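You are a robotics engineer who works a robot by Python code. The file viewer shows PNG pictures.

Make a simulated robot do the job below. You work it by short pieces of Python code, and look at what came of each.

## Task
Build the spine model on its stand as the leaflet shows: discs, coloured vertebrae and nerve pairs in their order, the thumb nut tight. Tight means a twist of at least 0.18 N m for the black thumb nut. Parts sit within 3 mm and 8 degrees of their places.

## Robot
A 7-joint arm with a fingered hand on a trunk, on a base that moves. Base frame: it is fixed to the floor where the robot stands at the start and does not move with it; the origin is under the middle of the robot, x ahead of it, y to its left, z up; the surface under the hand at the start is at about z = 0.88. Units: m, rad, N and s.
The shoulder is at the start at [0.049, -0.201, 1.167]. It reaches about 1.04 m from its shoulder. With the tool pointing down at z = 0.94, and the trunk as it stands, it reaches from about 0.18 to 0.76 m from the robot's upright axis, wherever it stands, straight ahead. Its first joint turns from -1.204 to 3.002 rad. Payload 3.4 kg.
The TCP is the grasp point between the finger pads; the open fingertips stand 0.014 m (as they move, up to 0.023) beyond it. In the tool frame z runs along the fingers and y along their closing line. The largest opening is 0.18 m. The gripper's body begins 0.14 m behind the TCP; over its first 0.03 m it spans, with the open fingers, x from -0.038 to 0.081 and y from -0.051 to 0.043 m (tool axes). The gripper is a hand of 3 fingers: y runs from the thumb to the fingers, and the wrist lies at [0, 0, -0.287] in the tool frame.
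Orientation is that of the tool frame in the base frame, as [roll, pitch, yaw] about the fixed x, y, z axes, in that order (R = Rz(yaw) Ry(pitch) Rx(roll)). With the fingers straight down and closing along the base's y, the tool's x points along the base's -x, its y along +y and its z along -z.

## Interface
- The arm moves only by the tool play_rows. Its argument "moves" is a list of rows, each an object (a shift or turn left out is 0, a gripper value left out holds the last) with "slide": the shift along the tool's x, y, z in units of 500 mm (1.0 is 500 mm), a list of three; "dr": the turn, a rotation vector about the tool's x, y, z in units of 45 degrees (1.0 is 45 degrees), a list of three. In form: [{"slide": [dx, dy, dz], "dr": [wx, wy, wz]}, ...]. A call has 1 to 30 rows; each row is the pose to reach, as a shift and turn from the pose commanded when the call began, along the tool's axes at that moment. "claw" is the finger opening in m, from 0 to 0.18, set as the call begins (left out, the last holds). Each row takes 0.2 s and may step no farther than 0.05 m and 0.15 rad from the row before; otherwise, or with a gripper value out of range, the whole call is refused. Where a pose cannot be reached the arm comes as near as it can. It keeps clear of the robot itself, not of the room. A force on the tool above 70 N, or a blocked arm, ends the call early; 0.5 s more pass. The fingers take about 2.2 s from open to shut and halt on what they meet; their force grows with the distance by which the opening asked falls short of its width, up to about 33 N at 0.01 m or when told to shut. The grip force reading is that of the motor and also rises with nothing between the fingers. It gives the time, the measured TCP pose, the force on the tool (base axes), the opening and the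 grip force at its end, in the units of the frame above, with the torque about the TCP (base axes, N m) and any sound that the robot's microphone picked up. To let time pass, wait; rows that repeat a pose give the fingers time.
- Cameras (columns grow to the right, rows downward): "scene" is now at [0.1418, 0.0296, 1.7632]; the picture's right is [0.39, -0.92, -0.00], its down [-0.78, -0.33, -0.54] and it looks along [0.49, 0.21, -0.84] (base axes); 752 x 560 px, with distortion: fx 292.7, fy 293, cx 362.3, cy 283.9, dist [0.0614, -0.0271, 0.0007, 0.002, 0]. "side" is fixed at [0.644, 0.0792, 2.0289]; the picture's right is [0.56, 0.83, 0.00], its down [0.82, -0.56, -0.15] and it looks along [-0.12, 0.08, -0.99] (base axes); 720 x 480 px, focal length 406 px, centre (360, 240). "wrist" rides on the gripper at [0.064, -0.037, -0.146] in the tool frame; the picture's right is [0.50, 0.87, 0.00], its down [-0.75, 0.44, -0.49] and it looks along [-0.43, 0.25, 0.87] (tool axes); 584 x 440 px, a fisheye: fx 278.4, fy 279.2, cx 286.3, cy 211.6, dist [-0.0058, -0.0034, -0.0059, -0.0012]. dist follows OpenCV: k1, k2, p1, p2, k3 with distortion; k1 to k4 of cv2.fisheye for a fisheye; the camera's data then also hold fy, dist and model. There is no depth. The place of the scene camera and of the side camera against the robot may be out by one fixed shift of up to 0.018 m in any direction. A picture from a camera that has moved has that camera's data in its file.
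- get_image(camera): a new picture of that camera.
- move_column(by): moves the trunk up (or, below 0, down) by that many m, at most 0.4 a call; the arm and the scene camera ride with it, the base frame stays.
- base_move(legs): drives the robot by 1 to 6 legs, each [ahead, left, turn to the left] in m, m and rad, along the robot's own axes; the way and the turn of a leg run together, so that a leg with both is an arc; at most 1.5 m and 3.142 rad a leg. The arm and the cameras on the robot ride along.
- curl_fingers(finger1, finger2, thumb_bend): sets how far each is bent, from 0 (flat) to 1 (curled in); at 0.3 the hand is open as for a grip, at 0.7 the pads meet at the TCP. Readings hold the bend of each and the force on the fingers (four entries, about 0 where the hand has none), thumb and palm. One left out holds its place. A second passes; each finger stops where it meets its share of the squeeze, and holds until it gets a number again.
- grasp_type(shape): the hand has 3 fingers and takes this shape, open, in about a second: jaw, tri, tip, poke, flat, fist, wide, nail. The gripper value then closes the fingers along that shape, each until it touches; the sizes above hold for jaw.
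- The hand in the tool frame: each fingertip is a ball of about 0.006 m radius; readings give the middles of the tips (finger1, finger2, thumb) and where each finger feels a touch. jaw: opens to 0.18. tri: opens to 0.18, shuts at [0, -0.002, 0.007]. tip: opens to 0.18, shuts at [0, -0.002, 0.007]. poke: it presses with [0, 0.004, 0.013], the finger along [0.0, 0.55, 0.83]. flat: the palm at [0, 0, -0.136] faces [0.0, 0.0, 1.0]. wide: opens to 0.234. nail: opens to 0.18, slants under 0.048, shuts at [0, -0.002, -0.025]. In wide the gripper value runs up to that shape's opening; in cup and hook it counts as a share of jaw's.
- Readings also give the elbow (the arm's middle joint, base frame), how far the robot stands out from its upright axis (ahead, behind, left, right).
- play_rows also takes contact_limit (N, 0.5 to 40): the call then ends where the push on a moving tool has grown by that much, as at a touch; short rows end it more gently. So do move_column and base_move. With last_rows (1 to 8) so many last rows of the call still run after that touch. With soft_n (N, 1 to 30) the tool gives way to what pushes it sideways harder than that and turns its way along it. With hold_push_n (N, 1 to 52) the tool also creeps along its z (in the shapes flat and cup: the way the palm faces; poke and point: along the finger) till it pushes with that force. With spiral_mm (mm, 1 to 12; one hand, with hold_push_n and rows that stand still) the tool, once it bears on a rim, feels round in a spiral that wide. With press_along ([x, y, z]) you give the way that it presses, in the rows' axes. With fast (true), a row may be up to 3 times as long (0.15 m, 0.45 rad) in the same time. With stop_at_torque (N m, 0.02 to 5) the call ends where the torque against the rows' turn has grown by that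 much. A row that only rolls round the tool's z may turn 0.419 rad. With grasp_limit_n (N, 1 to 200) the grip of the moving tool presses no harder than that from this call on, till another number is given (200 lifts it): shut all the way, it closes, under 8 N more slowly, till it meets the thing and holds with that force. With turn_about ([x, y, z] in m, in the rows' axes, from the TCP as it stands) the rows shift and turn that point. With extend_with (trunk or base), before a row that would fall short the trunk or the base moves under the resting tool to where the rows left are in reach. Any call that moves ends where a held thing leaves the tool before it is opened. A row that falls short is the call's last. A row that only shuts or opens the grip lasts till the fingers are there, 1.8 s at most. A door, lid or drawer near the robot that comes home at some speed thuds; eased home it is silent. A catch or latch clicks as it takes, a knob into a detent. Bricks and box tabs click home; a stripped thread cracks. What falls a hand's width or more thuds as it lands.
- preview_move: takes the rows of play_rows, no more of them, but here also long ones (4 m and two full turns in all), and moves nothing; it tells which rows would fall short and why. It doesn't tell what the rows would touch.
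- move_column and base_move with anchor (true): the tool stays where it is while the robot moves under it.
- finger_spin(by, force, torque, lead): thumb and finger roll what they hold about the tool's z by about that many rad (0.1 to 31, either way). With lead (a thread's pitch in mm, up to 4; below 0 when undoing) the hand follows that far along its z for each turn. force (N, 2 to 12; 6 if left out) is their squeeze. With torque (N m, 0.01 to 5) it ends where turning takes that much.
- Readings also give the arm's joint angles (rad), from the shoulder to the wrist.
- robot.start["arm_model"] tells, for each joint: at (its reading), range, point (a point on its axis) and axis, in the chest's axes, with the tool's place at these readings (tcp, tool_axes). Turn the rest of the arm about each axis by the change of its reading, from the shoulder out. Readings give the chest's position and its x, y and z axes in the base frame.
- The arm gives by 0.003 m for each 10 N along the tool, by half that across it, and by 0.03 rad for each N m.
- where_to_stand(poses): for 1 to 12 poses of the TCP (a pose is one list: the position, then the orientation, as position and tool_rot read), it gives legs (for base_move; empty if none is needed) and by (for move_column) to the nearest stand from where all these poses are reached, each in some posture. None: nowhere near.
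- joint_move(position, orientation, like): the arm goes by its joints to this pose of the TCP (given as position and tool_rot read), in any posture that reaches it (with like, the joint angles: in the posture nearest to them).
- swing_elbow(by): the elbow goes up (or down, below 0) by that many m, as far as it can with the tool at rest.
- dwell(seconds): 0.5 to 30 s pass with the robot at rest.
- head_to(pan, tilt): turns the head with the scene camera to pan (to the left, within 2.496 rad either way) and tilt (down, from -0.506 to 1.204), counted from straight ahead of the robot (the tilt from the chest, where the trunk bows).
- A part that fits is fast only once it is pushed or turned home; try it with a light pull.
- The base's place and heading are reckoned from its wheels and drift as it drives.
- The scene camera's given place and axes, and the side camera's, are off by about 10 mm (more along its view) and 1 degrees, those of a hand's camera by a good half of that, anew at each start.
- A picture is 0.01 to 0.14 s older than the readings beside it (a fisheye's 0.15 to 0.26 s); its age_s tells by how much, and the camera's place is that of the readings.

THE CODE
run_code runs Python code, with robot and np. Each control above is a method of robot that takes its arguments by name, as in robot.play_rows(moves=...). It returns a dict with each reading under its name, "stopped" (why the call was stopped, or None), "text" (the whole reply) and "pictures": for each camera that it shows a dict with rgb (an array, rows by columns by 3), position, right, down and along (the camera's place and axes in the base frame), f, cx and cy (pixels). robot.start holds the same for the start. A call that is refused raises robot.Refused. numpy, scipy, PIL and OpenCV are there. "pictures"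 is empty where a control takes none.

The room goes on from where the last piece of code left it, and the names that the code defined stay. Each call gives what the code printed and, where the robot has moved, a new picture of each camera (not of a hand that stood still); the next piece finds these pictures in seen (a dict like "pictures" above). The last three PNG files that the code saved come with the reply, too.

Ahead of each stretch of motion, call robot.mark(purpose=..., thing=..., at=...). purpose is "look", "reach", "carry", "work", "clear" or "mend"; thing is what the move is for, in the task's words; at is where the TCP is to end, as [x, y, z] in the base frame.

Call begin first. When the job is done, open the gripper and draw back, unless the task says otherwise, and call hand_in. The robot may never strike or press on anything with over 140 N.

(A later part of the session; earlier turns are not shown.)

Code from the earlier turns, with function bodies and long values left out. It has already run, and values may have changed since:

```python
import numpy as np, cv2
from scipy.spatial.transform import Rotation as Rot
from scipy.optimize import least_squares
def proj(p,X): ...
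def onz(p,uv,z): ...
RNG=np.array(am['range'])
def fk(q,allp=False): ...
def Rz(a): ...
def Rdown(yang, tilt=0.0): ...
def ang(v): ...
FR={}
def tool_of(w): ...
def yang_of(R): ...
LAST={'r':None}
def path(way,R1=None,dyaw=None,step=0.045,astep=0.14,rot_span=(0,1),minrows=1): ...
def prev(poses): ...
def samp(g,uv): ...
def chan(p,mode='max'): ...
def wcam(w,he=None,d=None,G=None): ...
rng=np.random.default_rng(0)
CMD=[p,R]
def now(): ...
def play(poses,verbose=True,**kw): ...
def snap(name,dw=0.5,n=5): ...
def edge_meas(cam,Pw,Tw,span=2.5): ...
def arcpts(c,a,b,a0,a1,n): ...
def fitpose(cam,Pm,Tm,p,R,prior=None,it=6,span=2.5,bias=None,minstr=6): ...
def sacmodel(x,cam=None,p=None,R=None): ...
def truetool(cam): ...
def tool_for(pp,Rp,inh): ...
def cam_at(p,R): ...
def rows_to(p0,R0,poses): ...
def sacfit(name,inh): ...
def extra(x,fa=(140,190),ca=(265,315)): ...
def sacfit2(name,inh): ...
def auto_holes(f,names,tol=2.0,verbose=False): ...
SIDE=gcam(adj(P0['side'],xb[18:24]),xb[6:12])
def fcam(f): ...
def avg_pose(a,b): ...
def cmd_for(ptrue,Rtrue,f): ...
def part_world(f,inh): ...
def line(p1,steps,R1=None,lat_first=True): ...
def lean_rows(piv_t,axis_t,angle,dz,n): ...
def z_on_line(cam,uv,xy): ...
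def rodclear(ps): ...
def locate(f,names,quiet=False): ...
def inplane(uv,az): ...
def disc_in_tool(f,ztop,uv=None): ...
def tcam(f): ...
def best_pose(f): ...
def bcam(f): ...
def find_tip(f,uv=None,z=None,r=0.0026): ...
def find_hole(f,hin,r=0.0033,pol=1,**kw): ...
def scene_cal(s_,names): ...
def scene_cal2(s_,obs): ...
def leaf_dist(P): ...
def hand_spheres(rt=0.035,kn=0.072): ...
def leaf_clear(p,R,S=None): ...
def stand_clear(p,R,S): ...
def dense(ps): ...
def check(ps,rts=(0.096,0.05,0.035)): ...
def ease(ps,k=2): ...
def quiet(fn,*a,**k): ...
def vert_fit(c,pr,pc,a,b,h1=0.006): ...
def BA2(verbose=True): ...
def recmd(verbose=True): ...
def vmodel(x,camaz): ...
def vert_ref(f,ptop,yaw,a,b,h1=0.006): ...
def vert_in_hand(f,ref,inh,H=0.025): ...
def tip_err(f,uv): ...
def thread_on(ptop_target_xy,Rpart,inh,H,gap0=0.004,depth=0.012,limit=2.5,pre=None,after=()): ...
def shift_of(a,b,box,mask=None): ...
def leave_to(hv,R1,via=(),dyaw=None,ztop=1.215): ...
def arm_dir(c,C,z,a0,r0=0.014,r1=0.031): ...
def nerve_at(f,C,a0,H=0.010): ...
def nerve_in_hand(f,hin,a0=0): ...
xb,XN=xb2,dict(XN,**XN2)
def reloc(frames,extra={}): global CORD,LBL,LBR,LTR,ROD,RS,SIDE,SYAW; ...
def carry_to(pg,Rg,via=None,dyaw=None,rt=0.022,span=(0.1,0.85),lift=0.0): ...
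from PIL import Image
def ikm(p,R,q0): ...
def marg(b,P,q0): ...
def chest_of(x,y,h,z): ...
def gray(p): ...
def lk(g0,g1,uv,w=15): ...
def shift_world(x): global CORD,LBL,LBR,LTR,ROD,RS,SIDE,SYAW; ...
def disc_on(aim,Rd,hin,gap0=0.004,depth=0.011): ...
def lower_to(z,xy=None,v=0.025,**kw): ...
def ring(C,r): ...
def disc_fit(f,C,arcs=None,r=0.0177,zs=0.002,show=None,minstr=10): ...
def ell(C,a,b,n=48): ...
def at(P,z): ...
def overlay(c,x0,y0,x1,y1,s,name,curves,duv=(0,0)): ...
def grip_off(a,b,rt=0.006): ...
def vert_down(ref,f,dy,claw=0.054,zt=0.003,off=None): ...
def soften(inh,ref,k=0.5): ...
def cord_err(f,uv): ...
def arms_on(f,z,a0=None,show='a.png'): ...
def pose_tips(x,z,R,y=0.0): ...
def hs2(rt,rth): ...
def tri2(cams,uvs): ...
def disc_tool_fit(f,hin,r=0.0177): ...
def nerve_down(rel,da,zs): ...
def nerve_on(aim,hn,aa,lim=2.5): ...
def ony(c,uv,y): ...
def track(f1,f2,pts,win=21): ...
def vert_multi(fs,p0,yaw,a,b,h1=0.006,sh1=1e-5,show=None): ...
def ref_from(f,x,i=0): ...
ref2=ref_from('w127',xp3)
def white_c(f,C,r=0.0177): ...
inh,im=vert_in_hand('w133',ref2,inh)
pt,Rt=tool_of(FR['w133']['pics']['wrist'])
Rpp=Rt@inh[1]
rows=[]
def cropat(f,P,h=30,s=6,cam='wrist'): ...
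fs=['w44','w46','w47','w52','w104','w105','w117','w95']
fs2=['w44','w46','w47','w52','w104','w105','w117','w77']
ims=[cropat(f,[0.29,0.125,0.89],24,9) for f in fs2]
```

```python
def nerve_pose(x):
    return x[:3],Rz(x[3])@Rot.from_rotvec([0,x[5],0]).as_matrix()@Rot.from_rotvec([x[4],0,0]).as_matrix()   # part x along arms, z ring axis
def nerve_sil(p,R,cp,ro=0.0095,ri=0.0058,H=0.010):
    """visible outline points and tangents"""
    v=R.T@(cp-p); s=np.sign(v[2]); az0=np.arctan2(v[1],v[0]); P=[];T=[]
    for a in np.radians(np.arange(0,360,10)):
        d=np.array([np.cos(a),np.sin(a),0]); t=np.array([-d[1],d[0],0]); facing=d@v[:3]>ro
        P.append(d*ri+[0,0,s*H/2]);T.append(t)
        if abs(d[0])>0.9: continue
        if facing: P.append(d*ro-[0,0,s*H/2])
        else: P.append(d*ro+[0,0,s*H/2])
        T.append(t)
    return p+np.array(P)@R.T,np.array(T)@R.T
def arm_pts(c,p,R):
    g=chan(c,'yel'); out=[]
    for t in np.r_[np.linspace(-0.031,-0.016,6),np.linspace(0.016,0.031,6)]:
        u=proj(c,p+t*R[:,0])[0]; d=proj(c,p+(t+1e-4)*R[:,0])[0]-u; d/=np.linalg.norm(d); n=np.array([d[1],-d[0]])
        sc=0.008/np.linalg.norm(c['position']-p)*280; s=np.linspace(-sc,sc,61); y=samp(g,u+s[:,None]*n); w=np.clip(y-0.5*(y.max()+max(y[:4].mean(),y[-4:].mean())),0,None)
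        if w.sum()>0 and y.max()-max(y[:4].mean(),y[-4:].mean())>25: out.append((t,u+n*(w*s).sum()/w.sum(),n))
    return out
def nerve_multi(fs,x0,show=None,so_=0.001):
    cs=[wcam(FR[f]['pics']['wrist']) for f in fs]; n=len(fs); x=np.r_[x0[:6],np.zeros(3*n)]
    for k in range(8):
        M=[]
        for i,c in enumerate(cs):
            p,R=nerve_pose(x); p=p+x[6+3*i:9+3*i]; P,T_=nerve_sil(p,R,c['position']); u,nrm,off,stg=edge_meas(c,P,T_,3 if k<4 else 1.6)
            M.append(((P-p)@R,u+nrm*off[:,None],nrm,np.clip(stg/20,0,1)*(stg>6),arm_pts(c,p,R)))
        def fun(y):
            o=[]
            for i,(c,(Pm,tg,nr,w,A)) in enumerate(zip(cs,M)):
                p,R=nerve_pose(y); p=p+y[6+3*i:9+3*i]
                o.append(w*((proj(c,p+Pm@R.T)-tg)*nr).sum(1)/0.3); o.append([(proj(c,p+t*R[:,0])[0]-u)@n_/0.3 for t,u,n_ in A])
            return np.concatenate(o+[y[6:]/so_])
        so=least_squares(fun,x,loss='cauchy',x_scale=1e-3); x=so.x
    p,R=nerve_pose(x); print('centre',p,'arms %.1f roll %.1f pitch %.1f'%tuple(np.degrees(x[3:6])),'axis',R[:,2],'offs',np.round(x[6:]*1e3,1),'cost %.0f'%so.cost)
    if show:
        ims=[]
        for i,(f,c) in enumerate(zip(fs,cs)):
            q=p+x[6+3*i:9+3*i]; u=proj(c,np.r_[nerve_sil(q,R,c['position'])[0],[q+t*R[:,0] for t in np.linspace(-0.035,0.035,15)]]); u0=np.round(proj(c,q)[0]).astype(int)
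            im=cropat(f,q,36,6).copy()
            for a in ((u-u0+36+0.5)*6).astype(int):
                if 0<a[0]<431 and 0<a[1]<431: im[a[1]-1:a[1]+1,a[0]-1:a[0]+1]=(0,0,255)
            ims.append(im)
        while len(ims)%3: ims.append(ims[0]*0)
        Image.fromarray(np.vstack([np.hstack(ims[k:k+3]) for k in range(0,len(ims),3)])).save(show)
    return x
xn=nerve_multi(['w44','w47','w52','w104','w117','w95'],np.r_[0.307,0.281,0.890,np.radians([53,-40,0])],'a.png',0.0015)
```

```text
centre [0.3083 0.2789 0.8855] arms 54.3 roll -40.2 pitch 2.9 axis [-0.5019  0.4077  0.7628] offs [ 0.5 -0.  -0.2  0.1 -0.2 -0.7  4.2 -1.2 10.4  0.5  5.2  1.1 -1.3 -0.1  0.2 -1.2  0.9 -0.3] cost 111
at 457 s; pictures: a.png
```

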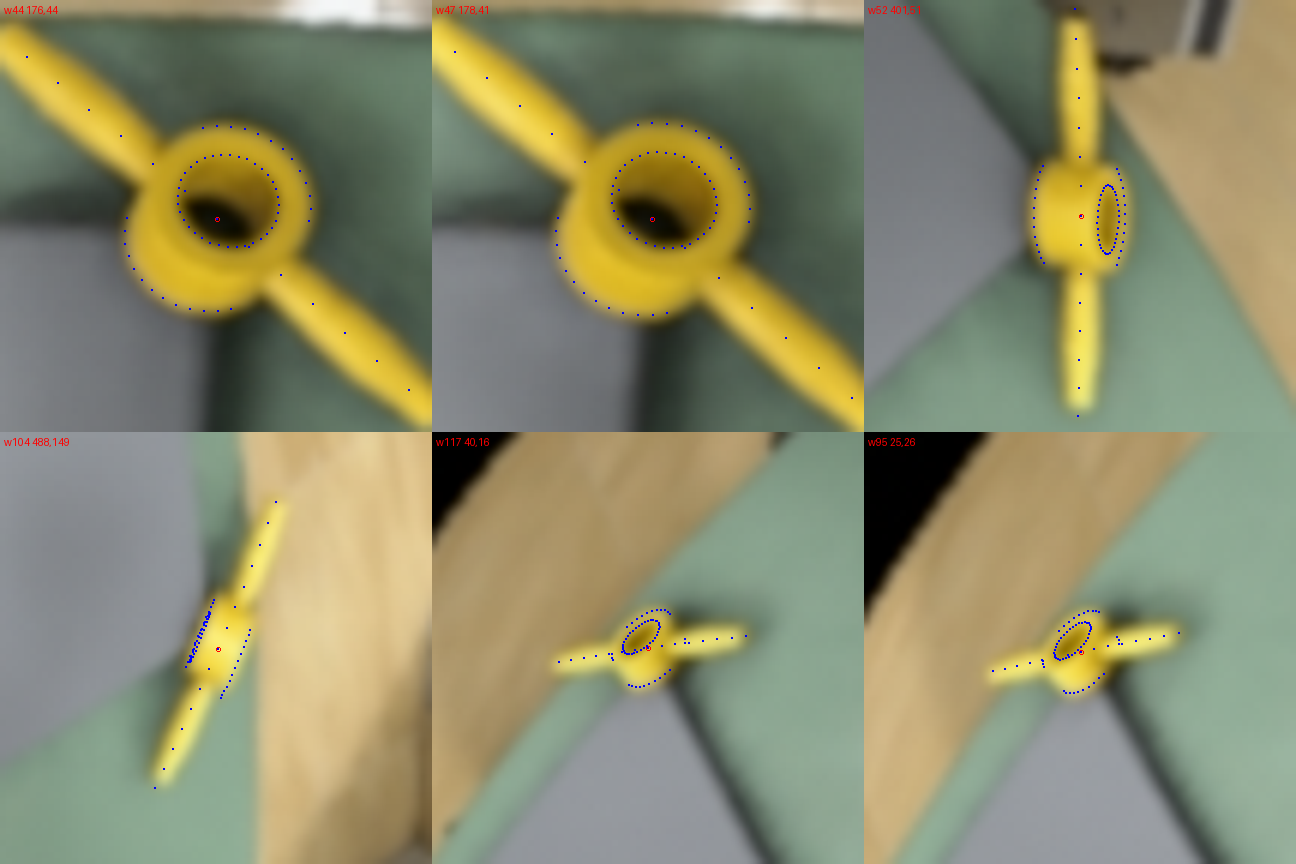

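```python
def marg2(b,P,R,q0):
    c,A=chest_of(*b); q,e,m=ikm(A.T@(np.array(P)-c),A.T@R,q0); return (m.min() if e<0.002 else -e*10),int(np.argmin(m))+1,q
def Rtilt(yang,head,deg):
    """tool pointing down with yaw yang, its wrist leaning toward the heading by deg"""
    a=np.radians(head); return Rot.from_rotvec(np.radians(deg)*np.array([-np.sin(a),np.cos(a),0])).as_matrix()@Rdown(yang)
q0=np.array(LAST['r']['joint angles'])
tg={'nE':([0.308,0.280,0.896],Rdown(-38)),'nE8':([0.308,0.280,0.896],Rtilt(-38,142,8)),'nE15':([0.308,0.280,0.896],Rtilt(-38,142,15)),'nEhov':([0.308,0.280,0.935],Rdown(-38)),'nEhov8':([0.304,0.283,0.935],Rtilt(-38,142,8)),
    'nut':([0.295,0.118,0.897],Rdown(0)),'nuthov':([0.295,0.118,0.95],Rdown(0)),'dE':([0.478,-0.192,0.894],Rdown(-25)),'pk':([0.466,0.119,0.91],Rdown(0)),'st':([0.603,0.525,1.14],Rdown(-25)),'sthi':([0.603,0.525,1.23],Rdown(-25))}
for b in [(-0.1028,0.2633,1.0,1.344),(-0.1028,0.2633,1.0,1.40),(-0.1028,0.2633,1.0,1.43),(-0.16,0.2633,1.0,1.40),(-0.16,0.2633,1.0,1.43),(-0.19,0.28,1.0,1.38),(-0.1028,0.2633,0.7,1.43),(-0.1028,0.2633,0.5,1.43)]:
    print(b,' '.join('%s %.2f(%d)'%((k,)+marg2(b,P,R,q0)[:2]) for k,(P,R) in tg.items()))
```

```text
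(-0.1028, 0.2633, 1.0, 1.344) nE -0.11(4) nE8 -0.02(4) nE15 0.06(4) nEhov -0.17(4) nEhov8 -0.09(4) nut -0.17(4) nuthov -0.27(4) dE 0.25(6) pk 0.23(4) st 0.26(1) sthi 0.27(2)
(-0.1028, 0.2633, 1.0, 1.4) nE 0.03(4) nE8 0.05(4) nE15 0.16(4) nEhov -0.07(4) nEhov8 0.00(4) nut -0.04(4) nuthov -0.16(4) dE 0.34(1) pk 0.31(4) st 0.22(1) sthi 0.27(2)
(-0.1028, 0.2633, 1.0, 1.43) nE 0.03(1) nE8 0.01(1) nE15 0.22(4) nEhov 0.01(4) nEhov8 0.02(4) nut 0.03(4) nuthov -0.09(4) dE 0.37(1) pk 0.37(4) st 0.18(1) sthi 0.26(1)
(-0.16, 0.2633, 1.0, 1.4) nE 0.11(4) nE8 0.18(4) nE15 0.30(4) nEhov 0.05(4) nEhov8 0.13(4) nut 0.06(4) nuthov -0.04(4) dE 0.37(1) pk 0.38(1) st 0.12(1) sthi 0.18(1)
(-0.16, 0.2633, 1.0, 1.43) nE 0.17(1) nE8 0.15(1) nE15 0.35(4) nEhov 0.10(4) nEhov8 0.17(4) nut 0.13(4) nuthov 0.01(4) dE 0.40(1) pk 0.40(1) st 0.08(1) sthi 0.17(1)
(-0.19, 0.28, 1.0, 1.38) nE 0.14(4) nE8 0.22(4) nE15 0.32(4) nEhov 0.07(4) nEhov8 0.16(4) nut 0.09(4) nuthov 0.00(4) dE 0.37(1) pk 0.38(1) st 0.10(1) sthi 0.15(1)
(-0.1028, 0.2633, 0.7, 1.43) nE -0.08(1) nE8 -0.05(1) nE15 -0.05(1) nEhov 0.03(1) nEhov8 0.07(1) nut 0.09(4) nuthov -0.05(4) dE 0.42(1) pk 0.27(1) st -0.13(2) sthi -0.10(2)
(-0.1028, 0.2633, 0.5, 1.43) nE -0.14(1) nE8 -0.11(1) nE15 -0.11(1) nEhov -0.06(1) nEhov8 -0.03(1) nut 0.00(1) nuthov 0.06(4) dE 0.46(1) pk 0.04(1) st -0.40(2) sthi -0.41(2)
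at 457 s; pictures: none, as the robot has not moved
```

```python
Rg=Rtilt(143,141.5,33); zc=np.array([0.308,0.280,0.890])
gN=zc-Rg[:,2]*(0.003+0.007); hv=gN-Rg[:,2]*0.042
print(gN,hv)
for b in [(-0.1028,0.2633,1.0,1.344),(-0.1028,0.2633,1.0,1.40),(-0.1028,0.2633,1.0,1.43)]:
    for P in (gN,hv): m=marg2(b,P,Rg,q0); print(b,'%.2f(%d)'%m[:2],np.round(m[2],2))
def slerp_path(way,R1,n=None,span=(0.1,0.95),dyaw=None):
    return path(way,R1,dyaw=dyaw,rot_span=span,step=0.047)
for via in ([[0.45,0.42,1.12]],[[0.42,0.42,1.08]],[[0.40,0.38,1.05]]):
    p0,R0=now(); up=[(np.array([p0[0],p0[1],z]),R0) for z in (p0[2]+0.015,1.185)]
    keepc=now(); CMD[0]=up[-1][0]
    ps=up+path([[p0[0],p0[1],1.222],[p0[0]-0.075,p0[1]-0.04,1.215]]+via+[hv],Rg,dyaw=168,rot_span=(0.05,0.97),step=0.047,astep=0.145)
    CMD[0],CMD[1]=keepc; ps=ease(ps); print(len(ps))
    if len(ps)<=30: print(prev(ps)[:600]); check(ps,(0.03,))
```

```text
[0.3037 0.2834 0.8984] [0.2858 0.2976 0.9336]
(-0.1028, 0.2633, 1.0, 1.344) 0.13(1) [-1.03  2.3   0.24  2.18  2.07 -0.93  0.79]
(-0.1028, 0.2633, 1.0, 1.344) 0.29(4) [-0.83  2.1   0.18  2.23  2.15 -0.96  1.04]
(-0.1028, 0.2633, 1.0, 1.4) 0.18(1) [-0.98  2.08 -0.01  2.07  2.44 -0.54  1.01]
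(-0.1028, 0.2633, 1.0, 1.4) 0.24(1) [-0.91  2.15  0.02  2.15  2.35 -0.62  1.05]
(-0.1028, 0.2633, 1.0, 1.43) -0.12(1) [-1.27  2.43  0.21  2.    2.22 -0.68  0.71]
(-0.1028, 0.2633, 1.0, 1.43) 0.01(1) [-1.14  2.31  0.2   2.08  2.26 -0.7   0.87]
27
would fall short: row 22, 23, 24, 25, 26, 27 (row 22: joint 4 at its end (1 is at the shoulder); short by 0.02 m and 0.122 rad; the last pose is in reach with the trunk moved by 0.05 m; with extend_with the robot looks for a place from which the rows are in reach)
fingertips at the last pose, as now bent (base frame): [[0.263, 0.282, 0.92], [0.294, 0.323, 0.919], [0.309, 0.28, 0.944]]
 r 0.03 stand 0.016 leaf 0.2233
27
would fall short: row 22, 23, 24, 25, 26, 27 (row 22: joint 4 at its end (1 is at the shoulder); short by 0.015 m and 0.087 rad; the last pose is in reach with the trunk moved by 0.05 m; with extend_with the robot looks for a place from which the rows are in reach)
fingertips at the last pose, as now bent (base frame): [[0.263, 0.282, 0.92], [0.294, 0.323, 0.919], [0.309, 0.28, 0.944]]
 r 0.03 stand 0.016 leaf 0.2233
27
would fall short: row 22, 23, 24, 25, 26, 27 (row 22: joint 4 at its end (1 is at the shoulder); short by 0.017 m and 0.105 rad; the last pose is in reach with the trunk moved by 0.05 m; with extend_with the robot looks for a place from which the rows are in reach)
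fingertips at the last pose, as now bent (base frame): [[0.263, 0.282, 0.92], [0.294, 0.323, 0.919], [0.309, 0.28, 0.944]]
 r 0.03 stand 0.016 leaf 0.2233
at 457 s; pictures: scene, wrist, side
```

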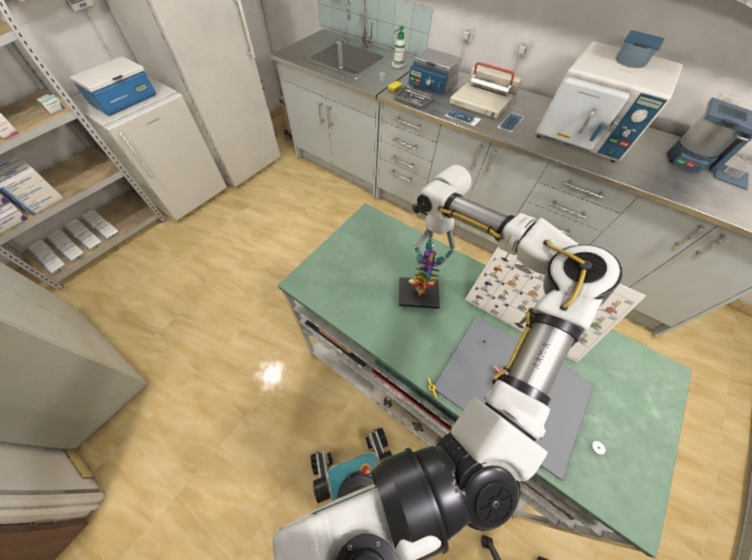

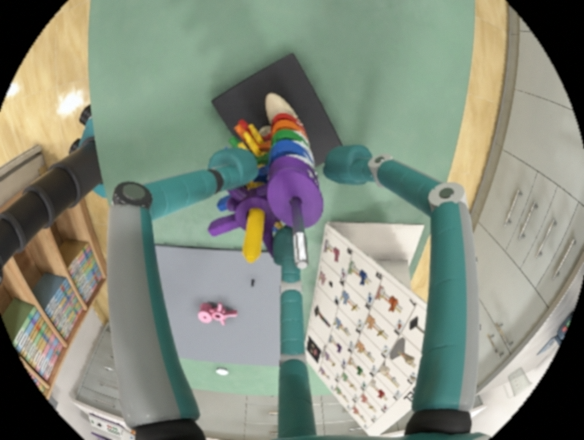

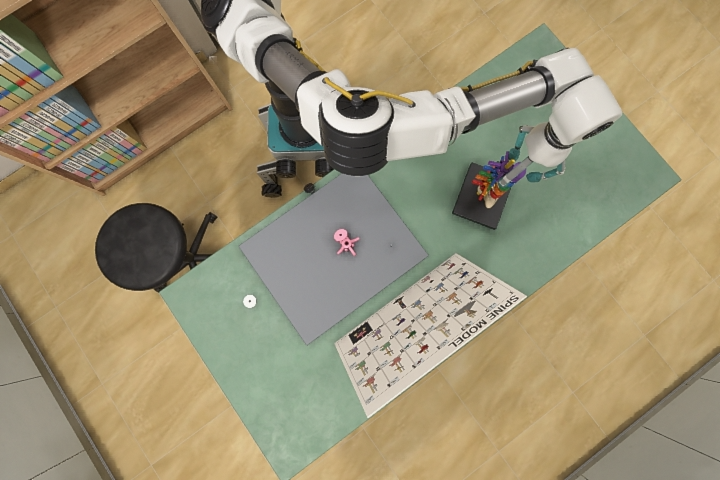

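```python
def ikf(p,R,q0):
    def f(q):
        pp,RR=fk(q); m=np.minimum(q-RNG[:,0],RNG[:,1]-q)[:6]
        return np.r_[(p-pp)*300,90*Rot.from_matrix(R@RR.T).as_rotvec(),0.1*np.exp(-m/0.15),0.01*(q-q0)]
    s=least_squares(f,q0,max_nfev=60); q=s.x
    return q,np.linalg.norm(s.fun[:3])/300,np.minimum(q-RNG[:,0],RNG[:,1]-q)[:6]
def marg3(b,P,R,q0,ya=None):
    c,A=chest_of(*b); qq=q0.copy(); qq[6]=q0[6]-np.radians(yang_of(R)+25)
    q,e,m=ikf(A.T@(np.array(P)-c),A.T@R,qq); return (m.min() if e<0.002 else -e*10),int(np.argmin(m))+1,q
tg={'nE':(gN,Rg),'nEhov':(hv,Rg),'nut':([0.295,0.118,0.897],Rdown(0)),'nuthov':([0.295,0.118,0.94],Rdown(0)),'dE':([0.478,-0.192,0.894],Rdown(-25)),'pk':([0.466,0.119,0.91],Rdown(120)),'st':([0.603,0.525,1.14],Rdown(-25)),'sthi':([0.603,0.525,1.23],Rdown(-25)),'stn':([0.581,0.51,1.14],Rdown(35))}
for b in [(-0.1028,0.2633,1.0,1.344),(-0.1028,0.2633,1.0,1.40),(-0.1028,0.2633,1.0,1.43),(-0.16,0.2633,1.0,1.40),(-0.16,0.2633,1.0,1.43),(-0.19,0.28,1.0,1.38),(-0.17,0.2633,1.15,1.40),(-0.1028,0.2633,1.2,1.43),(-0.1028,0.2633,1.35,1.43),(-0.15,0.33,1.0,1.42),(-0.15,0.19,1.0,1.42)]:
    print(b,' '.join('%s %.2f(%d)'%((k,)+marg3(b,P,R,q0)[:2]) for k,(P,R) in tg.items()))
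print(marg3((-0.1028,0.2633,1.0,1.43),gN,Rg,q0),marg3((-0.1028,0.2633,1.0,1.43),hv,Rg,q0))
```

```text
(-0.1028, 0.2633, 1.0, 1.344) nE -0.10(4) nEhov -0.16(4) nut -0.17(4) nuthov -0.26(4) dE 0.25(6) pk 0.23(4) st 0.26(1) sthi 0.27(2) stn 0.32(2)
(-0.1028, 0.2633, 1.0, 1.4) nE -0.23(1) nEhov -0.17(1) nut -0.03(4) nuthov -0.14(4) dE 0.33(1) pk 0.31(4) st 0.22(1) sthi 0.27(2) stn 0.28(1)
(-0.1028, 0.2633, 1.0, 1.43) nE -0.29(1) nEhov -0.24(1) nut 0.04(4) nuthov -0.07(4) dE 0.36(1) pk 0.37(4) st 0.18(1) sthi 0.26(1) stn 0.24(1)
(-0.16, 0.2633, 1.0, 1.4) nE -0.15(1) nEhov -0.09(1) nut 0.06(4) nuthov -0.03(4) dE 0.36(1) pk 0.38(1) st 0.12(1) sthi 0.18(1) stn 0.19(1)
(-0.16, 0.2633, 1.0, 1.43) nE -0.23(1) nEhov -0.16(1) nut 0.13(4) nuthov 0.03(4) dE 0.39(1) pk 0.40(1) st 0.08(1) sthi 0.17(1) stn 0.16(1)
(-0.19, 0.28, 1.0, 1.38) nE -0.05(1) nEhov -0.01(4) nut 0.09(4) nuthov 0.02(4) dE 0.36(1) pk 0.38(1) st 0.10(1) sthi 0.15(1) stn 0.19(1)
(-0.17, 0.2633, 1.15, 1.4) nE -0.12(1) nEhov -0.03(1) nut 0.07(4) nuthov -0.02(4) dE 0.34(1) pk 0.33(1) st 0.28(1) sthi 0.36(1) stn 0.37(1)
(-0.1028, 0.2633, 1.2, 1.43) nE -0.30(1) nEhov -0.22(1) nut 0.03(4) nuthov -0.07(4) dE 0.34(1) pk 0.32(1) st 0.44(1) sthi 0.54(1) stn 0.51(1)
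(-0.1028, 0.2633, 1.35, 1.43) nE -0.33(1) nEhov -0.23(1) nut 0.03(4) nuthov -0.07(4) dE 0.34(1) pk 0.30(1) st 0.44(6) sthi 0.31(6) stn 0.37(6)
(-0.15, 0.33, 1.0, 1.42) nE -0.23(1) nEhov -0.16(1) nut 0.13(4) nuthov 0.04(4) dE 0.38(1) pk 0.36(1) st 0.26(1) sthi 0.34(1) stn 0.33(1)
(-0.15, 0.19, 1.0, 1.42) nE -0.22(1) nEhov -0.17(1) nut 0.08(4) nuthov -0.01(4) dE 0.37(1) pk 0.43(1) st -0.06(1) sthi 0.01(1) stn 0.03(1)
(np.float64(-0.29281357598904556), 1, array([-1.4447,  2.7726,  0.1619,  2.4126,  0.8801, -1.1029,  0.7117])) (np.float64(-0.23743292715539122), 1, array([-1.3894,  2.7403,  0.2626,  2.4917,  0.978 , -1.1909,  0.6698]))
at 457 s; pictures: none, as the robot has not moved
```

```python
def selfmotion(b,P,R,qs,j=2,vals=np.arange(-0.2,2.0,0.2)):
    c,A=chest_of(*b); p=A.T@(np.array(P)-c); Rr=A.T@R; out=[]; q=qs.copy()
    for v in vals:
        def f(q):
            pp,RR=fk(q); return np.r_[(p-pp)*300,90*Rot.from_matrix(Rr@RR.T).as_rotvec(),30*(q[j]-v)]
        s=least_squares(f,q,max_nfev=60); q=s.x; m=np.minimum(q-RNG[:,0],RNG[:,1]-q)
        out.append((v,s.cost,m.min(),int(np.argmin(m))+1,q.copy()))
    return out
qs=np.array([-1.4447,2.7726,0.1619,2.4126,0.8801,-1.1029,0.7117])
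for z in (1.40,1.43):
    print(z)
    for o in selfmotion((-0.1028,0.2633,1.0,z),gN,Rg,qs,j=0,vals=np.arange(-1.3,1.2,0.2)): print('  %.1f cost %.3f marg %.2f(%d)'%o[:4],np.round(o[4],2))
print(onz(SIDE,(230,105),0.0),onz(SIDE,(140,245),0.55),onz(SIDE,(105,190),0.0),onz(SIDE,(215,215),0.05))
```

```text
1.4
  -1.3 cost 0.000 marg -0.50(2) [-1.3   3.07 -0.02  2.48  0.84 -0.82  0.92]
  -1.1 cost 14.135 marg -0.71(2) [-1.27  3.27 -0.14  2.47  0.72 -0.6   1.12]
  -0.9 cost 60.189 marg -0.70(2) [-1.24  3.26 -0.14  2.48  0.72 -0.59  1.1 ]
  -0.7 cost 138.216 marg -0.69(2) [-1.22  3.26 -0.14  2.48  0.73 -0.57  1.08]
  -0.5 cost 248.203 marg -0.68(2) [-1.2   3.25 -0.14  2.49  0.74 -0.56  1.05]
  -0.3 cost 390.125 marg -0.67(2) [-1.18  3.24 -0.14  2.5   0.75 -0.55  1.03]
  -0.1 cost 563.944 marg -0.66(2) [-1.15  3.23 -0.14  2.51  0.75 -0.54  1.01]
  0.1 cost 769.612 marg -0.65(2) [-1.13  3.22 -0.14  2.52  0.76 -0.54  0.98]
  0.3 cost 1007.061 marg -0.64(2) [-1.11  3.2  -0.14  2.53  0.77 -0.53  0.96]
  0.5 cost 1276.206 marg -0.62(2) [-1.08  3.19 -0.14  2.54  0.78 -0.53  0.93]
  0.7 cost 1576.931 marg -0.60(2) [-1.06  3.17 -0.14  2.55  0.79 -0.52  0.9 ]
  0.9 cost 1909.074 marg -0.57(2) [-1.03  3.14 -0.14  2.57  0.8  -0.53  0.86]
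  1.1 cost 2272.377 marg -0.53(2) [-1.    3.1  -0.14  2.58  0.82 -0.54  0.82]
1.43
  -1.3 cost 2.153 marg -0.70(2) [-1.37  3.26 -0.14  2.4   0.72 -0.63  1.13]
  -1.1 cost 30.060 marg -0.69(2) [-1.34  3.26 -0.14  2.4   0.72 -0.61  1.12]
  -0.9 cost 90.220 marg -0.68(2) [-1.32  3.25 -0.14  2.41  0.73 -0.6   1.1 ]
  -0.7 cost 182.628 marg -0.68(2) [-1.3   3.24 -0.14  2.42  0.73 -0.59  1.08]
  -0.5 cost 307.275 marg -0.67(2) [-1.28  3.23 -0.14  2.43  0.74 -0.58  1.06]
  -0.3 cost 464.140 marg -0.66(2) [-1.26  3.22 -0.14  2.44  0.74 -0.57  1.05]
  -0.1 cost 653.196 marg -0.65(2) [-1.24  3.22 -0.14  2.45  0.75 -0.56  1.03]
  0.1 cost 874.404 marg -0.64(2) [-1.22  3.2  -0.14  2.45  0.75 -0.55  1.01]
  0.3 cost 1127.714 marg -0.63(2) [-1.2   3.19 -0.14  2.46  0.76 -0.55  0.99]
  0.5 cost 1413.061 marg -0.61(2) [-1.17  3.18 -0.14  2.48  0.76 -0.54  0.96]
  0.7 cost 1730.364 marg -0.60(2) [-1.15  3.16 -0.14  2.49  0.77 -0.54  0.94]
  0.9 cost 2079.512 marg -0.58(2) [-1.13  3.14 -0.14  2.5   0.78 -0.53  0.91]
  1.1 cost 2460.355 marg -0.55(2) [-1.1   3.12 -0.14  2.51  0.78 -0.54  0.88]
[-0.5941  0.0542  0.    ] [ 0.0262 -0.4988  0.55  ] [-0.5575 -0.7215  0.    ] [-0.108  -0.3081  0.05  ]
at 457 s; pictures: none, as the robot has not moved
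```

```python
def multi(b,P,R,n=40):
    c,A=chest_of(*b); p=A.T@(np.array(P)-c); Rr=A.T@R; out=[]
    for k in range(n):
        qs=RNG[:,0]+rng.uniform(0.1,0.9,7)*(RNG[:,1]-RNG[:,0])
        def f(q):
            pp,RR=fk(q); m=np.minimum(q-RNG[:,0],RNG[:,1]-q); m[3]+=0.25
            return np.r_[(p-pp)*300,90*Rot.from_matrix(Rr@RR.T).as_rotvec(),0.1*np.exp(-np.clip(m,-1,9)/0.15)]
        s=least_squares(f,qs,max_nfev=50); q=s.x; m=np.minimum(q-RNG[:,0],RNG[:,1]-q)
        if np.linalg.norm(s.fun[:6])<0.5 and m.min()>-0.05 and not any(np.abs(q-o[2]).max()<0.25 for o in out): out.append((m.min(),int(np.argmin(m))+1,q))
    return sorted(out,key=lambda o:-o[0])
for z in (1.40,1.43):
    print(z)
    for o in multi((-0.1028,0.2633,1.0,z),gN,Rg): print('  %.2f(%d)'%o[:2],np.round(o[2],2))
def p6(P,R): return [float(v) for v in np.r_[P,Rot.from_matrix(R).as_euler('xyz')]]
print(robot.where_to_stand(poses=[p6(gN,Rg),p6(hv,Rg)])['text'][:500])
print(robot.where_to_stand(poses=[p6(*tg[k]) for k in tg])['text'][:500])
```

```text
1.4
  0.17(6) [-0.36 -0.21 -0.11  2.19 -0.84 -1.84 -1.69]
  0.10(6) [ 0.82  1.02 -1.51  2.2  -2.37  1.91  2.89]
  0.05(4) [-0.39 -0.22  0.18  2.46  2.41  1.85  1.1 ]
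  0.04(4) [ 1.2   0.98 -2.24  2.47  0.78 -1.77  0.24]
  -0.01(6) [ 0.53  1.01 -1.17  2.22 -2.48  2.01  2.75]
  -0.03(6) [-0.35  0.09 -0.3   2.23 -0.62 -2.04 -1.42]
1.43
  0.21(6) [-0.38 -0.17 -0.13  2.13 -0.79 -1.8  -1.6 ]
  0.13(4) [ 0.79  1.01 -1.86  2.38  0.63 -1.87  0.09]
  0.13(6) [ 0.72  0.99 -1.46  2.14 -2.44  1.88  2.86]
  0.13(4) [-0.41 -0.18  0.17  2.39  2.46  1.81  1.2 ]
  0.12(4) [ 1.16  0.94 -2.27  2.4   0.74 -1.72  0.25]
  0.03(7) [ 1.52  0.65 -2.49  2.09 -2.07  1.37 -2.98]
  -0.02(6) [ 0.32  0.97 -1.34  2.35  0.45 -2.03 -0.15]
legs: [[0.0, 0.075, 0.0]]
by: 0.0
legs: [[0.0, 0.0, 0.262]]
by: 0.0
at 457 s; pictures: scene, wrist, side
```

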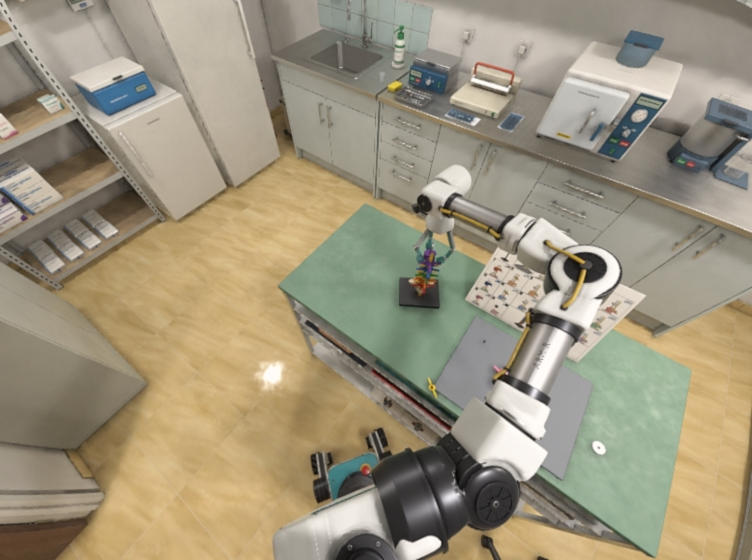

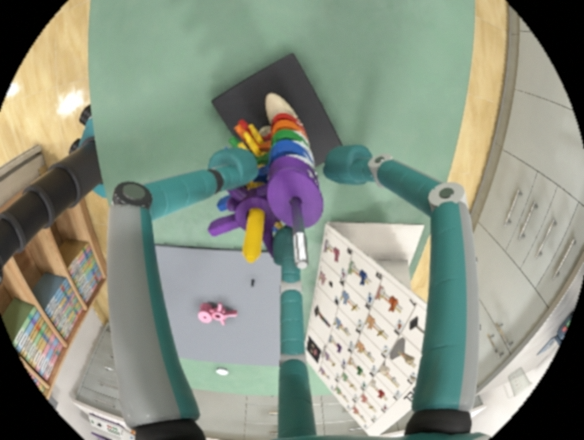

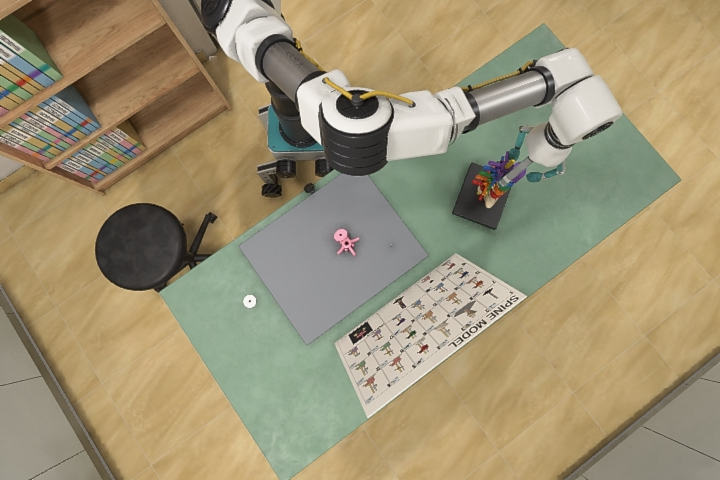

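```python
import itertools,time
sc=seen['scene']
for uv in [(145,385),(100,490),(0,280),(165,222),(62,287),(60,445)]: print(uv,onz(sc,uv,0.0))
seeds={k:None for k in tg}
tg['nut']=([0.295,0.118,0.897],Rdown(0)); tg['nuthov']=([0.30,0.118,0.945],Rdown(0))
def score(b,keys=('nE','nEhov','nut','nuthov','dE','st','sthi')):
    return [marg3(b,*tg[k],q0)[0] for k in keys]
t0=time.time(); res=[]
for x_,y_,h_,z_ in itertools.product((-0.18,-0.22,-0.26),(0.27,0.33,0.39),(1.0,1.15,1.3),(1.344,1.38,1.41)):
    s=score((x_,y_,h_,z_)); res.append((min(s),(x_,y_,h_,z_),np.round(s,2)))
    if time.time()-t0>100: print('cut'); break
res.sort(key=lambda a:-a[0])
for a in res[:16]: print('%.2f'%a[0],a[1],a[2])
```

```text
(145, 385) [-0.5624  1.665   0.    ]
(100, 490) [-0.9916  1.3346  0.    ]
(0, 280) [-0.8795  3.2812  0.    ]
(165, 222) [0.2704 2.8642 0.    ]
(62, 287) [-0.5902  2.8349  0.    ]
(60, 445) [-1.0426  1.723   0.    ]
cut
0.11 (-0.26, 0.27, 1.3, 1.41) [0.19 0.11 0.29 0.22 0.32 0.13 0.24]
0.09 (-0.26, 0.33, 1.15, 1.41) [0.09 0.1  0.3  0.24 0.39 0.1  0.21]
0.07 (-0.22, 0.39, 1.15, 1.38) [0.1  0.07 0.25 0.18 0.33 0.5  0.47]
0.05 (-0.26, 0.27, 1.3, 1.38) [0.15 0.05 0.22 0.19 0.36 0.18 0.24]
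0.03 (-0.26, 0.33, 1.15, 1.38) [0.13 0.03 0.27 0.2  0.39 0.15 0.21]
0.02 (-0.22, 0.33, 1.3, 1.41) [0.15 0.02 0.27 0.2  0.34 0.54 0.38]
0.02 (-0.26, 0.33, 1.3, 1.38) [0.14 0.02 0.24 0.18 0.23 0.45 0.41]
0.01 (-0.18, 0.39, 1.3, 1.41) [0.1  0.01 0.27 0.2  0.28 0.27 0.09]
0.00 (-0.22, 0.27, 1.3, 1.41) [0.   0.02 0.21 0.13 0.33 0.37 0.47]
-0.00 (-0.22, 0.27, 1.15, 1.38) [ 0.04 -0.    0.15  0.08  0.36  0.16  0.23]
-0.02 (-0.22, 0.33, 1.0, 1.38) [ 0.01 -0.02  0.2   0.14  0.39  0.12  0.18]
-0.02 (-0.26, 0.27, 1.3, 1.344) [ 0.07 -0.02  0.19  0.14  0.32  0.23  0.2 ]
-0.02 (-0.22, 0.39, 1.15, 1.41) [ 0.18  0.08  0.12  0.22 -0.02  0.47  0.49]
-0.03 (-0.22, 0.39, 1.0, 1.38) [ 0.04 -0.03  0.27  0.2   0.4   0.26  0.33]
-0.03 (-0.22, 0.27, 1.3, 1.38) [ 0.05 -0.03  0.15  0.08  0.34  0.41  0.47]
-0.03 (-0.26, 0.33, 1.3, 1.41) [ 0.21  0.09  0.08  0.22 -0.03  0.4   0.48]
at 457 s; pictures: none, as the robot has not moved
```

```python
W={}
def marg4(b,k):
    c,A=chest_of(*b); P,R=tg[k]
    if k not in W: qq=q0.copy(); qq[6]=q0[6]-np.radians(yang_of(R)+25); W[k]=qq
    qq=W[k]
    for it in range(2): q,e,m=ikf(A.T@(np.array(P)-c),A.T@R,qq); qq=q
    if e<0.002: W[k]=q
    return (m.min() if e<0.002 else -e*10),int(np.argmin(m))+1
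t0=time.time()
for b in [(-0.22,0.39,1.15,1.38),(-0.24,0.39,1.15,1.39),(-0.26,0.39,1.15,1.39),(-0.26,0.39,1.1,1.40),(-0.28,0.39,1.1,1.39),(-0.26,0.42,1.05,1.40),(-0.26,0.42,1.0,1.40),(-0.28,0.42,1.0,1.39),(-0.26,0.45,1.0,1.40),(-0.28,0.36,1.15,1.39),(-0.28,0.33,1.2,1.39),(-0.30,0.39,1.1,1.38),(-0.30,0.42,1.0,1.37),(-0.32,0.42,1.0,1.344)]:
    print(b,' '.join('%s %.2f(%d)'%((k,)+marg4(b,k)) for k in tg))
    if time.time()-t0>100: break
print({k:np.round(v,2) for k,v in W.items()})
```

```text
(-0.22, 0.39, 1.15, 1.38) nE 0.16(4) nEhov 0.10(4) nut 0.24(6) nuthov 0.18(6) dE 0.37(1) pk 0.31(6) st 0.54(1) sthi 0.50(6) stn 0.54(6)
(-0.24, 0.39, 1.15, 1.39) nE 0.24(4) nEhov 0.15(4) nut 0.26(6) nuthov 0.20(6) dE -0.07(1) pk 0.34(6) st 0.44(1) sthi 0.51(2) stn 0.60(1)
(-0.26, 0.39, 1.15, 1.39) nE 0.28(4) nEhov 0.19(4) nut 0.27(6) nuthov 0.21(6) dE -0.14(1) pk 0.35(6) st 0.34(1) sthi 0.43(1) stn 0.51(1)
(-0.26, 0.39, 1.1, 1.4) nE 0.31(6) nEhov 0.23(4) nut 0.29(6) nuthov 0.23(6) dE -0.14(1) pk 0.39(6) st 0.23(1) sthi 0.32(1) stn 0.38(1)
(-0.28, 0.39, 1.1, 1.39) nE 0.31(6) nEhov 0.24(6) nut 0.29(6) nuthov 0.23(6) dE -0.20(1) pk 0.39(6) st 0.11(1) sthi 0.18(1) stn 0.30(1)
(-0.26, 0.42, 1.05, 1.4) nE 0.30(4) nEhov 0.21(4) nut 0.30(6) nuthov 0.24(6) dE -0.23(1) pk 0.40(6) st 0.22(1) sthi 0.32(1) stn 0.37(1)
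(-0.26, 0.42, 1.0, 1.4) nE 0.32(4) nEhov 0.23(4) nut 0.31(6) nuthov 0.25(6) dE -0.21(4) pk 0.43(6) st 0.14(1) sthi 0.23(1) stn 0.28(1)
(-0.28, 0.42, 1.0, 1.39) nE 0.32(6) nEhov 0.26(6) nut 0.30(6) nuthov 0.24(6) dE -0.28(4) pk 0.44(6) st 0.03(1) sthi 0.08(1) stn 0.20(1)
(-0.26, 0.45, 1.0, 1.4) nE 0.30(4) nEhov 0.21(4) nut 0.30(6) nuthov 0.24(6) dE -0.32(4) pk 0.42(6) st 0.22(1) sthi 0.31(1) stn 0.36(1)
(-0.28, 0.36, 1.15, 1.39) nE 0.29(6) nEhov 0.23(6) nut 0.28(6) nuthov 0.22(6) dE -0.12(1) pk 0.38(6) st 0.10(1) sthi 0.16(1) stn 0.30(1)
(-0.28, 0.33, 1.2, 1.39) nE 0.28(6) nEhov 0.22(6) nut 0.28(6) nuthov 0.22(6) dE -0.03(1) pk 0.37(6) st 0.07(1) sthi 0.12(1) stn 0.29(1)
(-0.3, 0.39, 1.1, 1.38) nE 0.31(6) nEhov 0.25(6) nut 0.28(6) nuthov 0.22(6) dE -0.27(1) pk 0.40(6) st -0.11(1) sthi -0.03(1) stn 0.19(1)
(-0.3, 0.42, 1.0, 1.37) nE 0.31(6) nEhov 0.25(6) nut 0.29(6) nuthov 0.23(6) dE -0.33(4) pk 0.44(6) st -0.23(1) sthi -0.07(1) stn 0.11(1)
(-0.32, 0.42, 1.0, 1.344) nE 0.30(6) nEhov 0.25(2) nut 0.27(6) nuthov 0.21(6) dE -0.38(4) pk 0.42(6) st -0.12(1) sthi -0.20(1) stn -0.11(1)
{'nE': array([ 0.04, -0.09,  0.72,  2.13, -0.56, -1.71, -2.42]), 'nEhov': array([ 0.15, -0.16,  0.73,  2.21, -0.67, -1.76, -2.54]), 'nut': array([-0.87,  0.62,  1.06,  1.98,  1.04, -1.74,  0.56]), 'nuthov': array([-0.93,  0.67,  1.16,  2.02,  1.13, -1.8 ,  0.6 ]), 'dE': array([-0.78,  0.98,  1.55,  0.42,  0.81, -1.44, -0.1 ]), 'pk': array([-0.69,  1.07,  0.86,  1.35,  1.18, -1.58, -1.67]), 'st': array([-1.38,  2.34,  1.11,  0.37,  1.92, -1.58,  0.98]), 'sthi': array([-1.03,  2.24,  0.52,  0.54,  2.25, -1.57,  1.09]), 'stn': array([-1.26,  2.33,  0.81,  0.42,  2.14, -1.57, -0.09])}
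at 457 s; pictures: none, as the robot has not moved
```

```python
B0=(-0.1028,0.2633,1.0,1.3435)
def toB(b,P,R):
    Q=Rz(B0[2]-b[2]); return Q@(np.array(P)-[b[0],b[1],b[3]])+[B0[0],B0[1],B0[3]],Q@R
def fromB(b,P,R):
    Q=Rz(b[2]-B0[2]); return Q@(np.array(P)-[B0[0],B0[1],B0[3]])+[b[0],b[1],b[3]],Q@R
def pv(poses):
    t=robot.preview_move(moves=rows_to(*now(),poses))['text']; return t.split('\n')[0]
def seqA(b,ex=0.0):
    Rg=Rtilt(143,141.5,33); z=Rg[:,2]
    S=[([0.42,0.44,1.10],Rtilt(50,141,10)),([0.33,0.35,1.0],Rtilt(115,141,26)),(gN-z*(0.042+ex),Rg),(gN,Rg),(gN-z*0.02+[0,0,0.02+ex],Rg),([0.38,0.36,1.02],Rtilt(110,141,22)),([0.50,0.46,1.18],Rtilt(60,141,8)),([0.581,0.51,1.23],Rtilt(35,-145,7)),([0.581,0.51,1.14],Rtilt(35,-145,7)),
       ([0.581,0.51,1.22],Rdown(35)),([0.54,0.3,1.18],Rdown(20)),([0.51,0.05,1.05],Rdown(0)),([0.478,-0.192,0.93],Rdown(-25)),([0.478+ex*0.5,-0.192-ex*0.7,0.894],Rdown(-25)),([0.51,0.05,1.05],Rdown(-25)),([0.58,0.36,1.21],Rdown(-25)),([0.603,0.525,1.22],Rdown(-25)),([0.603+ex*0.7,0.525+ex*0.3,1.14],Rdown(-25))]
    return [(now()[0]+[0,0,0.035],now()[1])]+[toB(b,*s) for s in S]
def seqB(b,ex=0.0):
    S=[([0.55,0.35,1.18],Rdown(20)),([0.50,0.2,1.05],Rdown(80)),([0.466,0.119,0.97],Rdown(122)),([0.466,0.119,0.91],Rdown(122)),([0.47,0.119,0.96],Rdown(122)),([0.53,0.3,1.12],Rdown(60)),([0.603,0.50,1.23],Rdown(-25)),([0.603,0.525,1.16],Rdown(-25)),([0.603,0.525,1.22],Rdown(-25)),([0.5,0.33,1.15],Rdown(-25)),([0.38,0.18,1.0],Rdown(-25)),([0.297,0.118,0.94+ex],Rdown(-25)),([0.295,0.118,0.897],Rdown(-25)),([0.30,0.118,0.93],Rdown(-25)),([0.40,0.2,1.02],Rdown(-25)),([0.55,0.43,1.2],Rdown(-25)),([0.603,0.525,1.22],Rdown(-25))]
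    return [(now()[0]+[0,0,0.035],now()[1])]+[toB(b,*s) for s in S]
t0=time.time()
for b in [(-0.1028,0.2633,1.0,1.43),(-0.18,0.33,1.0,1.40),(-0.22,0.33,1.15,1.40),(-0.22,0.39,1.15,1.38),(-0.26,0.27,1.3,1.41),(-0.26,0.33,1.15,1.41),(-0.24,0.33,1.2,1.40),(-0.24,0.35,1.15,1.39)]:
    print(b); print('   A',pv(seqA(b))[:170]); print('   B',pv(seqB(b))[:170])
    if time.time()-t0>100: break
```

```text
(-0.1028, 0.2633, 1.0, 1.43)
   A would fall short: row 3, 4, 5, 6, 7 (row 3: joint 1, 4 at its end (1 is at the shoulder); short by 0.015 m and 0.105 rad; another posture of the arm reaches the last pose
   B every row is in reach
(-0.18, 0.33, 1.0, 1.4)
   A would fall short: row 3, 4, 5, 6, 7 (row 3: joint 1, 4 at its end (1 is at the shoulder); short by 0.028 m and 0.192 rad; another posture of the arm reaches the last pose
   B every row is in reach
(-0.22, 0.33, 1.15, 1.4)
   A would fall short: row 3, 4 (row 3: joint 4, 6 at its end (1 is at the shoulder); short by 0.006 m and 0.035 rad; another posture of the arm reaches the last pose; with ex
   B every row is in reach
(-0.22, 0.39, 1.15, 1.38)
   A would fall short: row 3, 4, 5, 6, 7 (row 3: joint 4, 6 at its end (1 is at the shoulder); short by 0.053 m and 0.384 rad; another posture of the arm reaches the last pose
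   B every row is in reach
(-0.26, 0.27, 1.3, 1.41)
   A every row is in reach
   B every row is in reach
(-0.26, 0.33, 1.15, 1.41)
   A every row is in reach
   B every row is in reach
(-0.24, 0.33, 1.2, 1.4)
   A every row is in reach
   B every row is in reach
(-0.24, 0.35, 1.15, 1.39)
   A would fall short: row 4 (row 4: joint 4, 6 at its end (1 is at the shoulder); short by 0.084 m and 0.454 rad; another posture of the arm reaches the last pose; with exten
   B every row is in reach
at 457 s; pictures: scene, wrist, side
```

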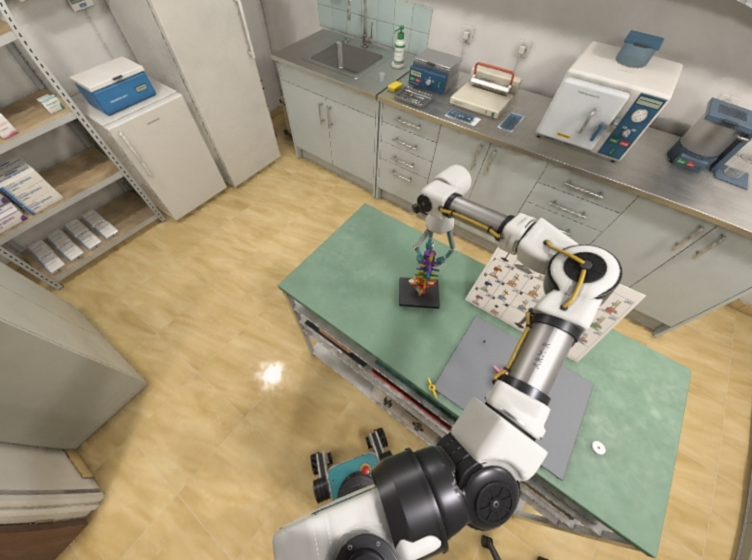

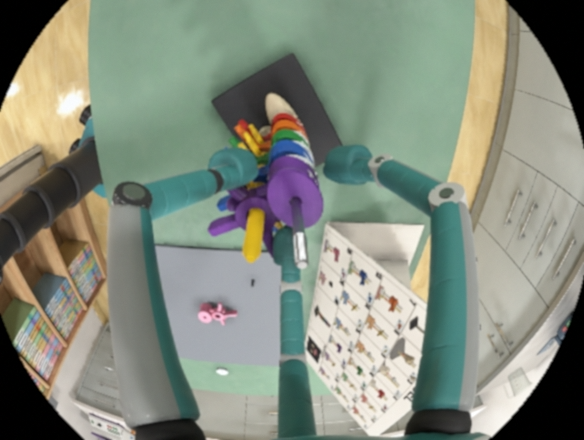

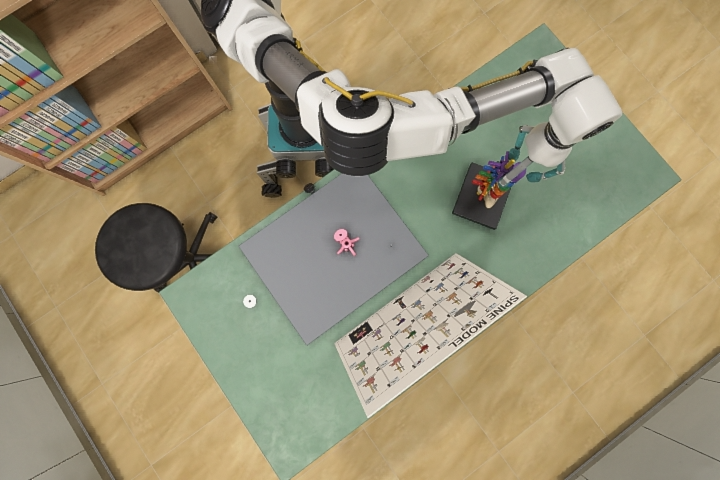

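```python
def seqN(b,ex=0.0,th=32):
    Rg=Rtilt(143,141.5,th); z=Rg[:,2]; g=zc-z*0.010
    S=[([0.44,0.42,1.08],Rtilt(50,141,10)),([0.35,0.33,0.985],Rtilt(115,141,24)),(g-z*(0.04+ex),Rg),(g,Rg),(g-z*0.015+[0,0,0.015+ex],Rg),([0.39,0.35,1.0],Rtilt(110,141,22)),([0.50,0.46,1.17],Rtilt(60,141,8)),([0.581,0.51,1.23],Rtilt(35,-145,7)),([0.581,0.51,1.14],Rtilt(35,-145,7)),
       ([0.581,0.51,1.22],Rdown(35)),([0.54,0.3,1.18],Rdown(20)),([0.51,0.05,1.05],Rdown(0)),([0.478,-0.192,0.93],Rdown(-25)),([0.478+ex*0.5,-0.192-ex*0.5,0.894],Rdown(-25))]
    return [(now()[0]+[0,0,0.035],now()[1])]+[toB(b,*s) for s in S]
t0=time.time()
for b in [(-0.26,0.27,1.3,1.41),(-0.26,0.33,1.15,1.41),(-0.24,0.33,1.2,1.40),(-0.25,0.32,1.22,1.41),(-0.26,0.31,1.25,1.41),(-0.25,0.30,1.28,1.42),(-0.27,0.30,1.22,1.40)]:
    o=[]
    for ex,db in ((0,(0,0,0,0)),(0.02,(0,0,0,0)),(0.0,(0.015,0,0,0)),(0,(0,0.015,0.03,0)),(0,(-0.01,-0.01,-0.03,0))):
        t=pv(seqN(tuple(np.add(b,db)),ex)); o.append('ok' if 'every' in t else t[18:90].replace('(1 is at the shoulder)',''))
    print(b,o)
    if time.time()-t0>100: break
```

```text
(-0.26, 0.27, 1.3, 1.41) ['ok', 'ok', 'ok', 'ok', 'ok']
(-0.26, 0.33, 1.15, 1.41) ['ok', 'row 15 (row 15: the arm is stretched; short by 0.011 m and 0.0 rad; the ', 'ok', 'row 15 (row 15: the arm is stretched; short by 0.014 m and 0.0 rad; the ', 'ok']
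(-0.24, 0.33, 1.2, 1.4) ['ok', 'row 4 (row 4: joint 4, 6 at its end ; short by 0.0', 'ok', 'ok', 'ok']
(-0.25, 0.32, 1.22, 1.41) ['ok', 'ok', 'ok', 'ok', 'ok']
(-0.26, 0.31, 1.25, 1.41) ['ok', 'ok', 'ok', 'ok', 'ok']
(-0.25, 0.3, 1.28, 1.42) ['ok', 'ok', 'ok', 'ok', 'ok']
(-0.27, 0.3, 1.22, 1.4) ['ok', 'ok', 'ok', 'ok', 'ok']
at 457 s; pictures: scene, wrist, side
```

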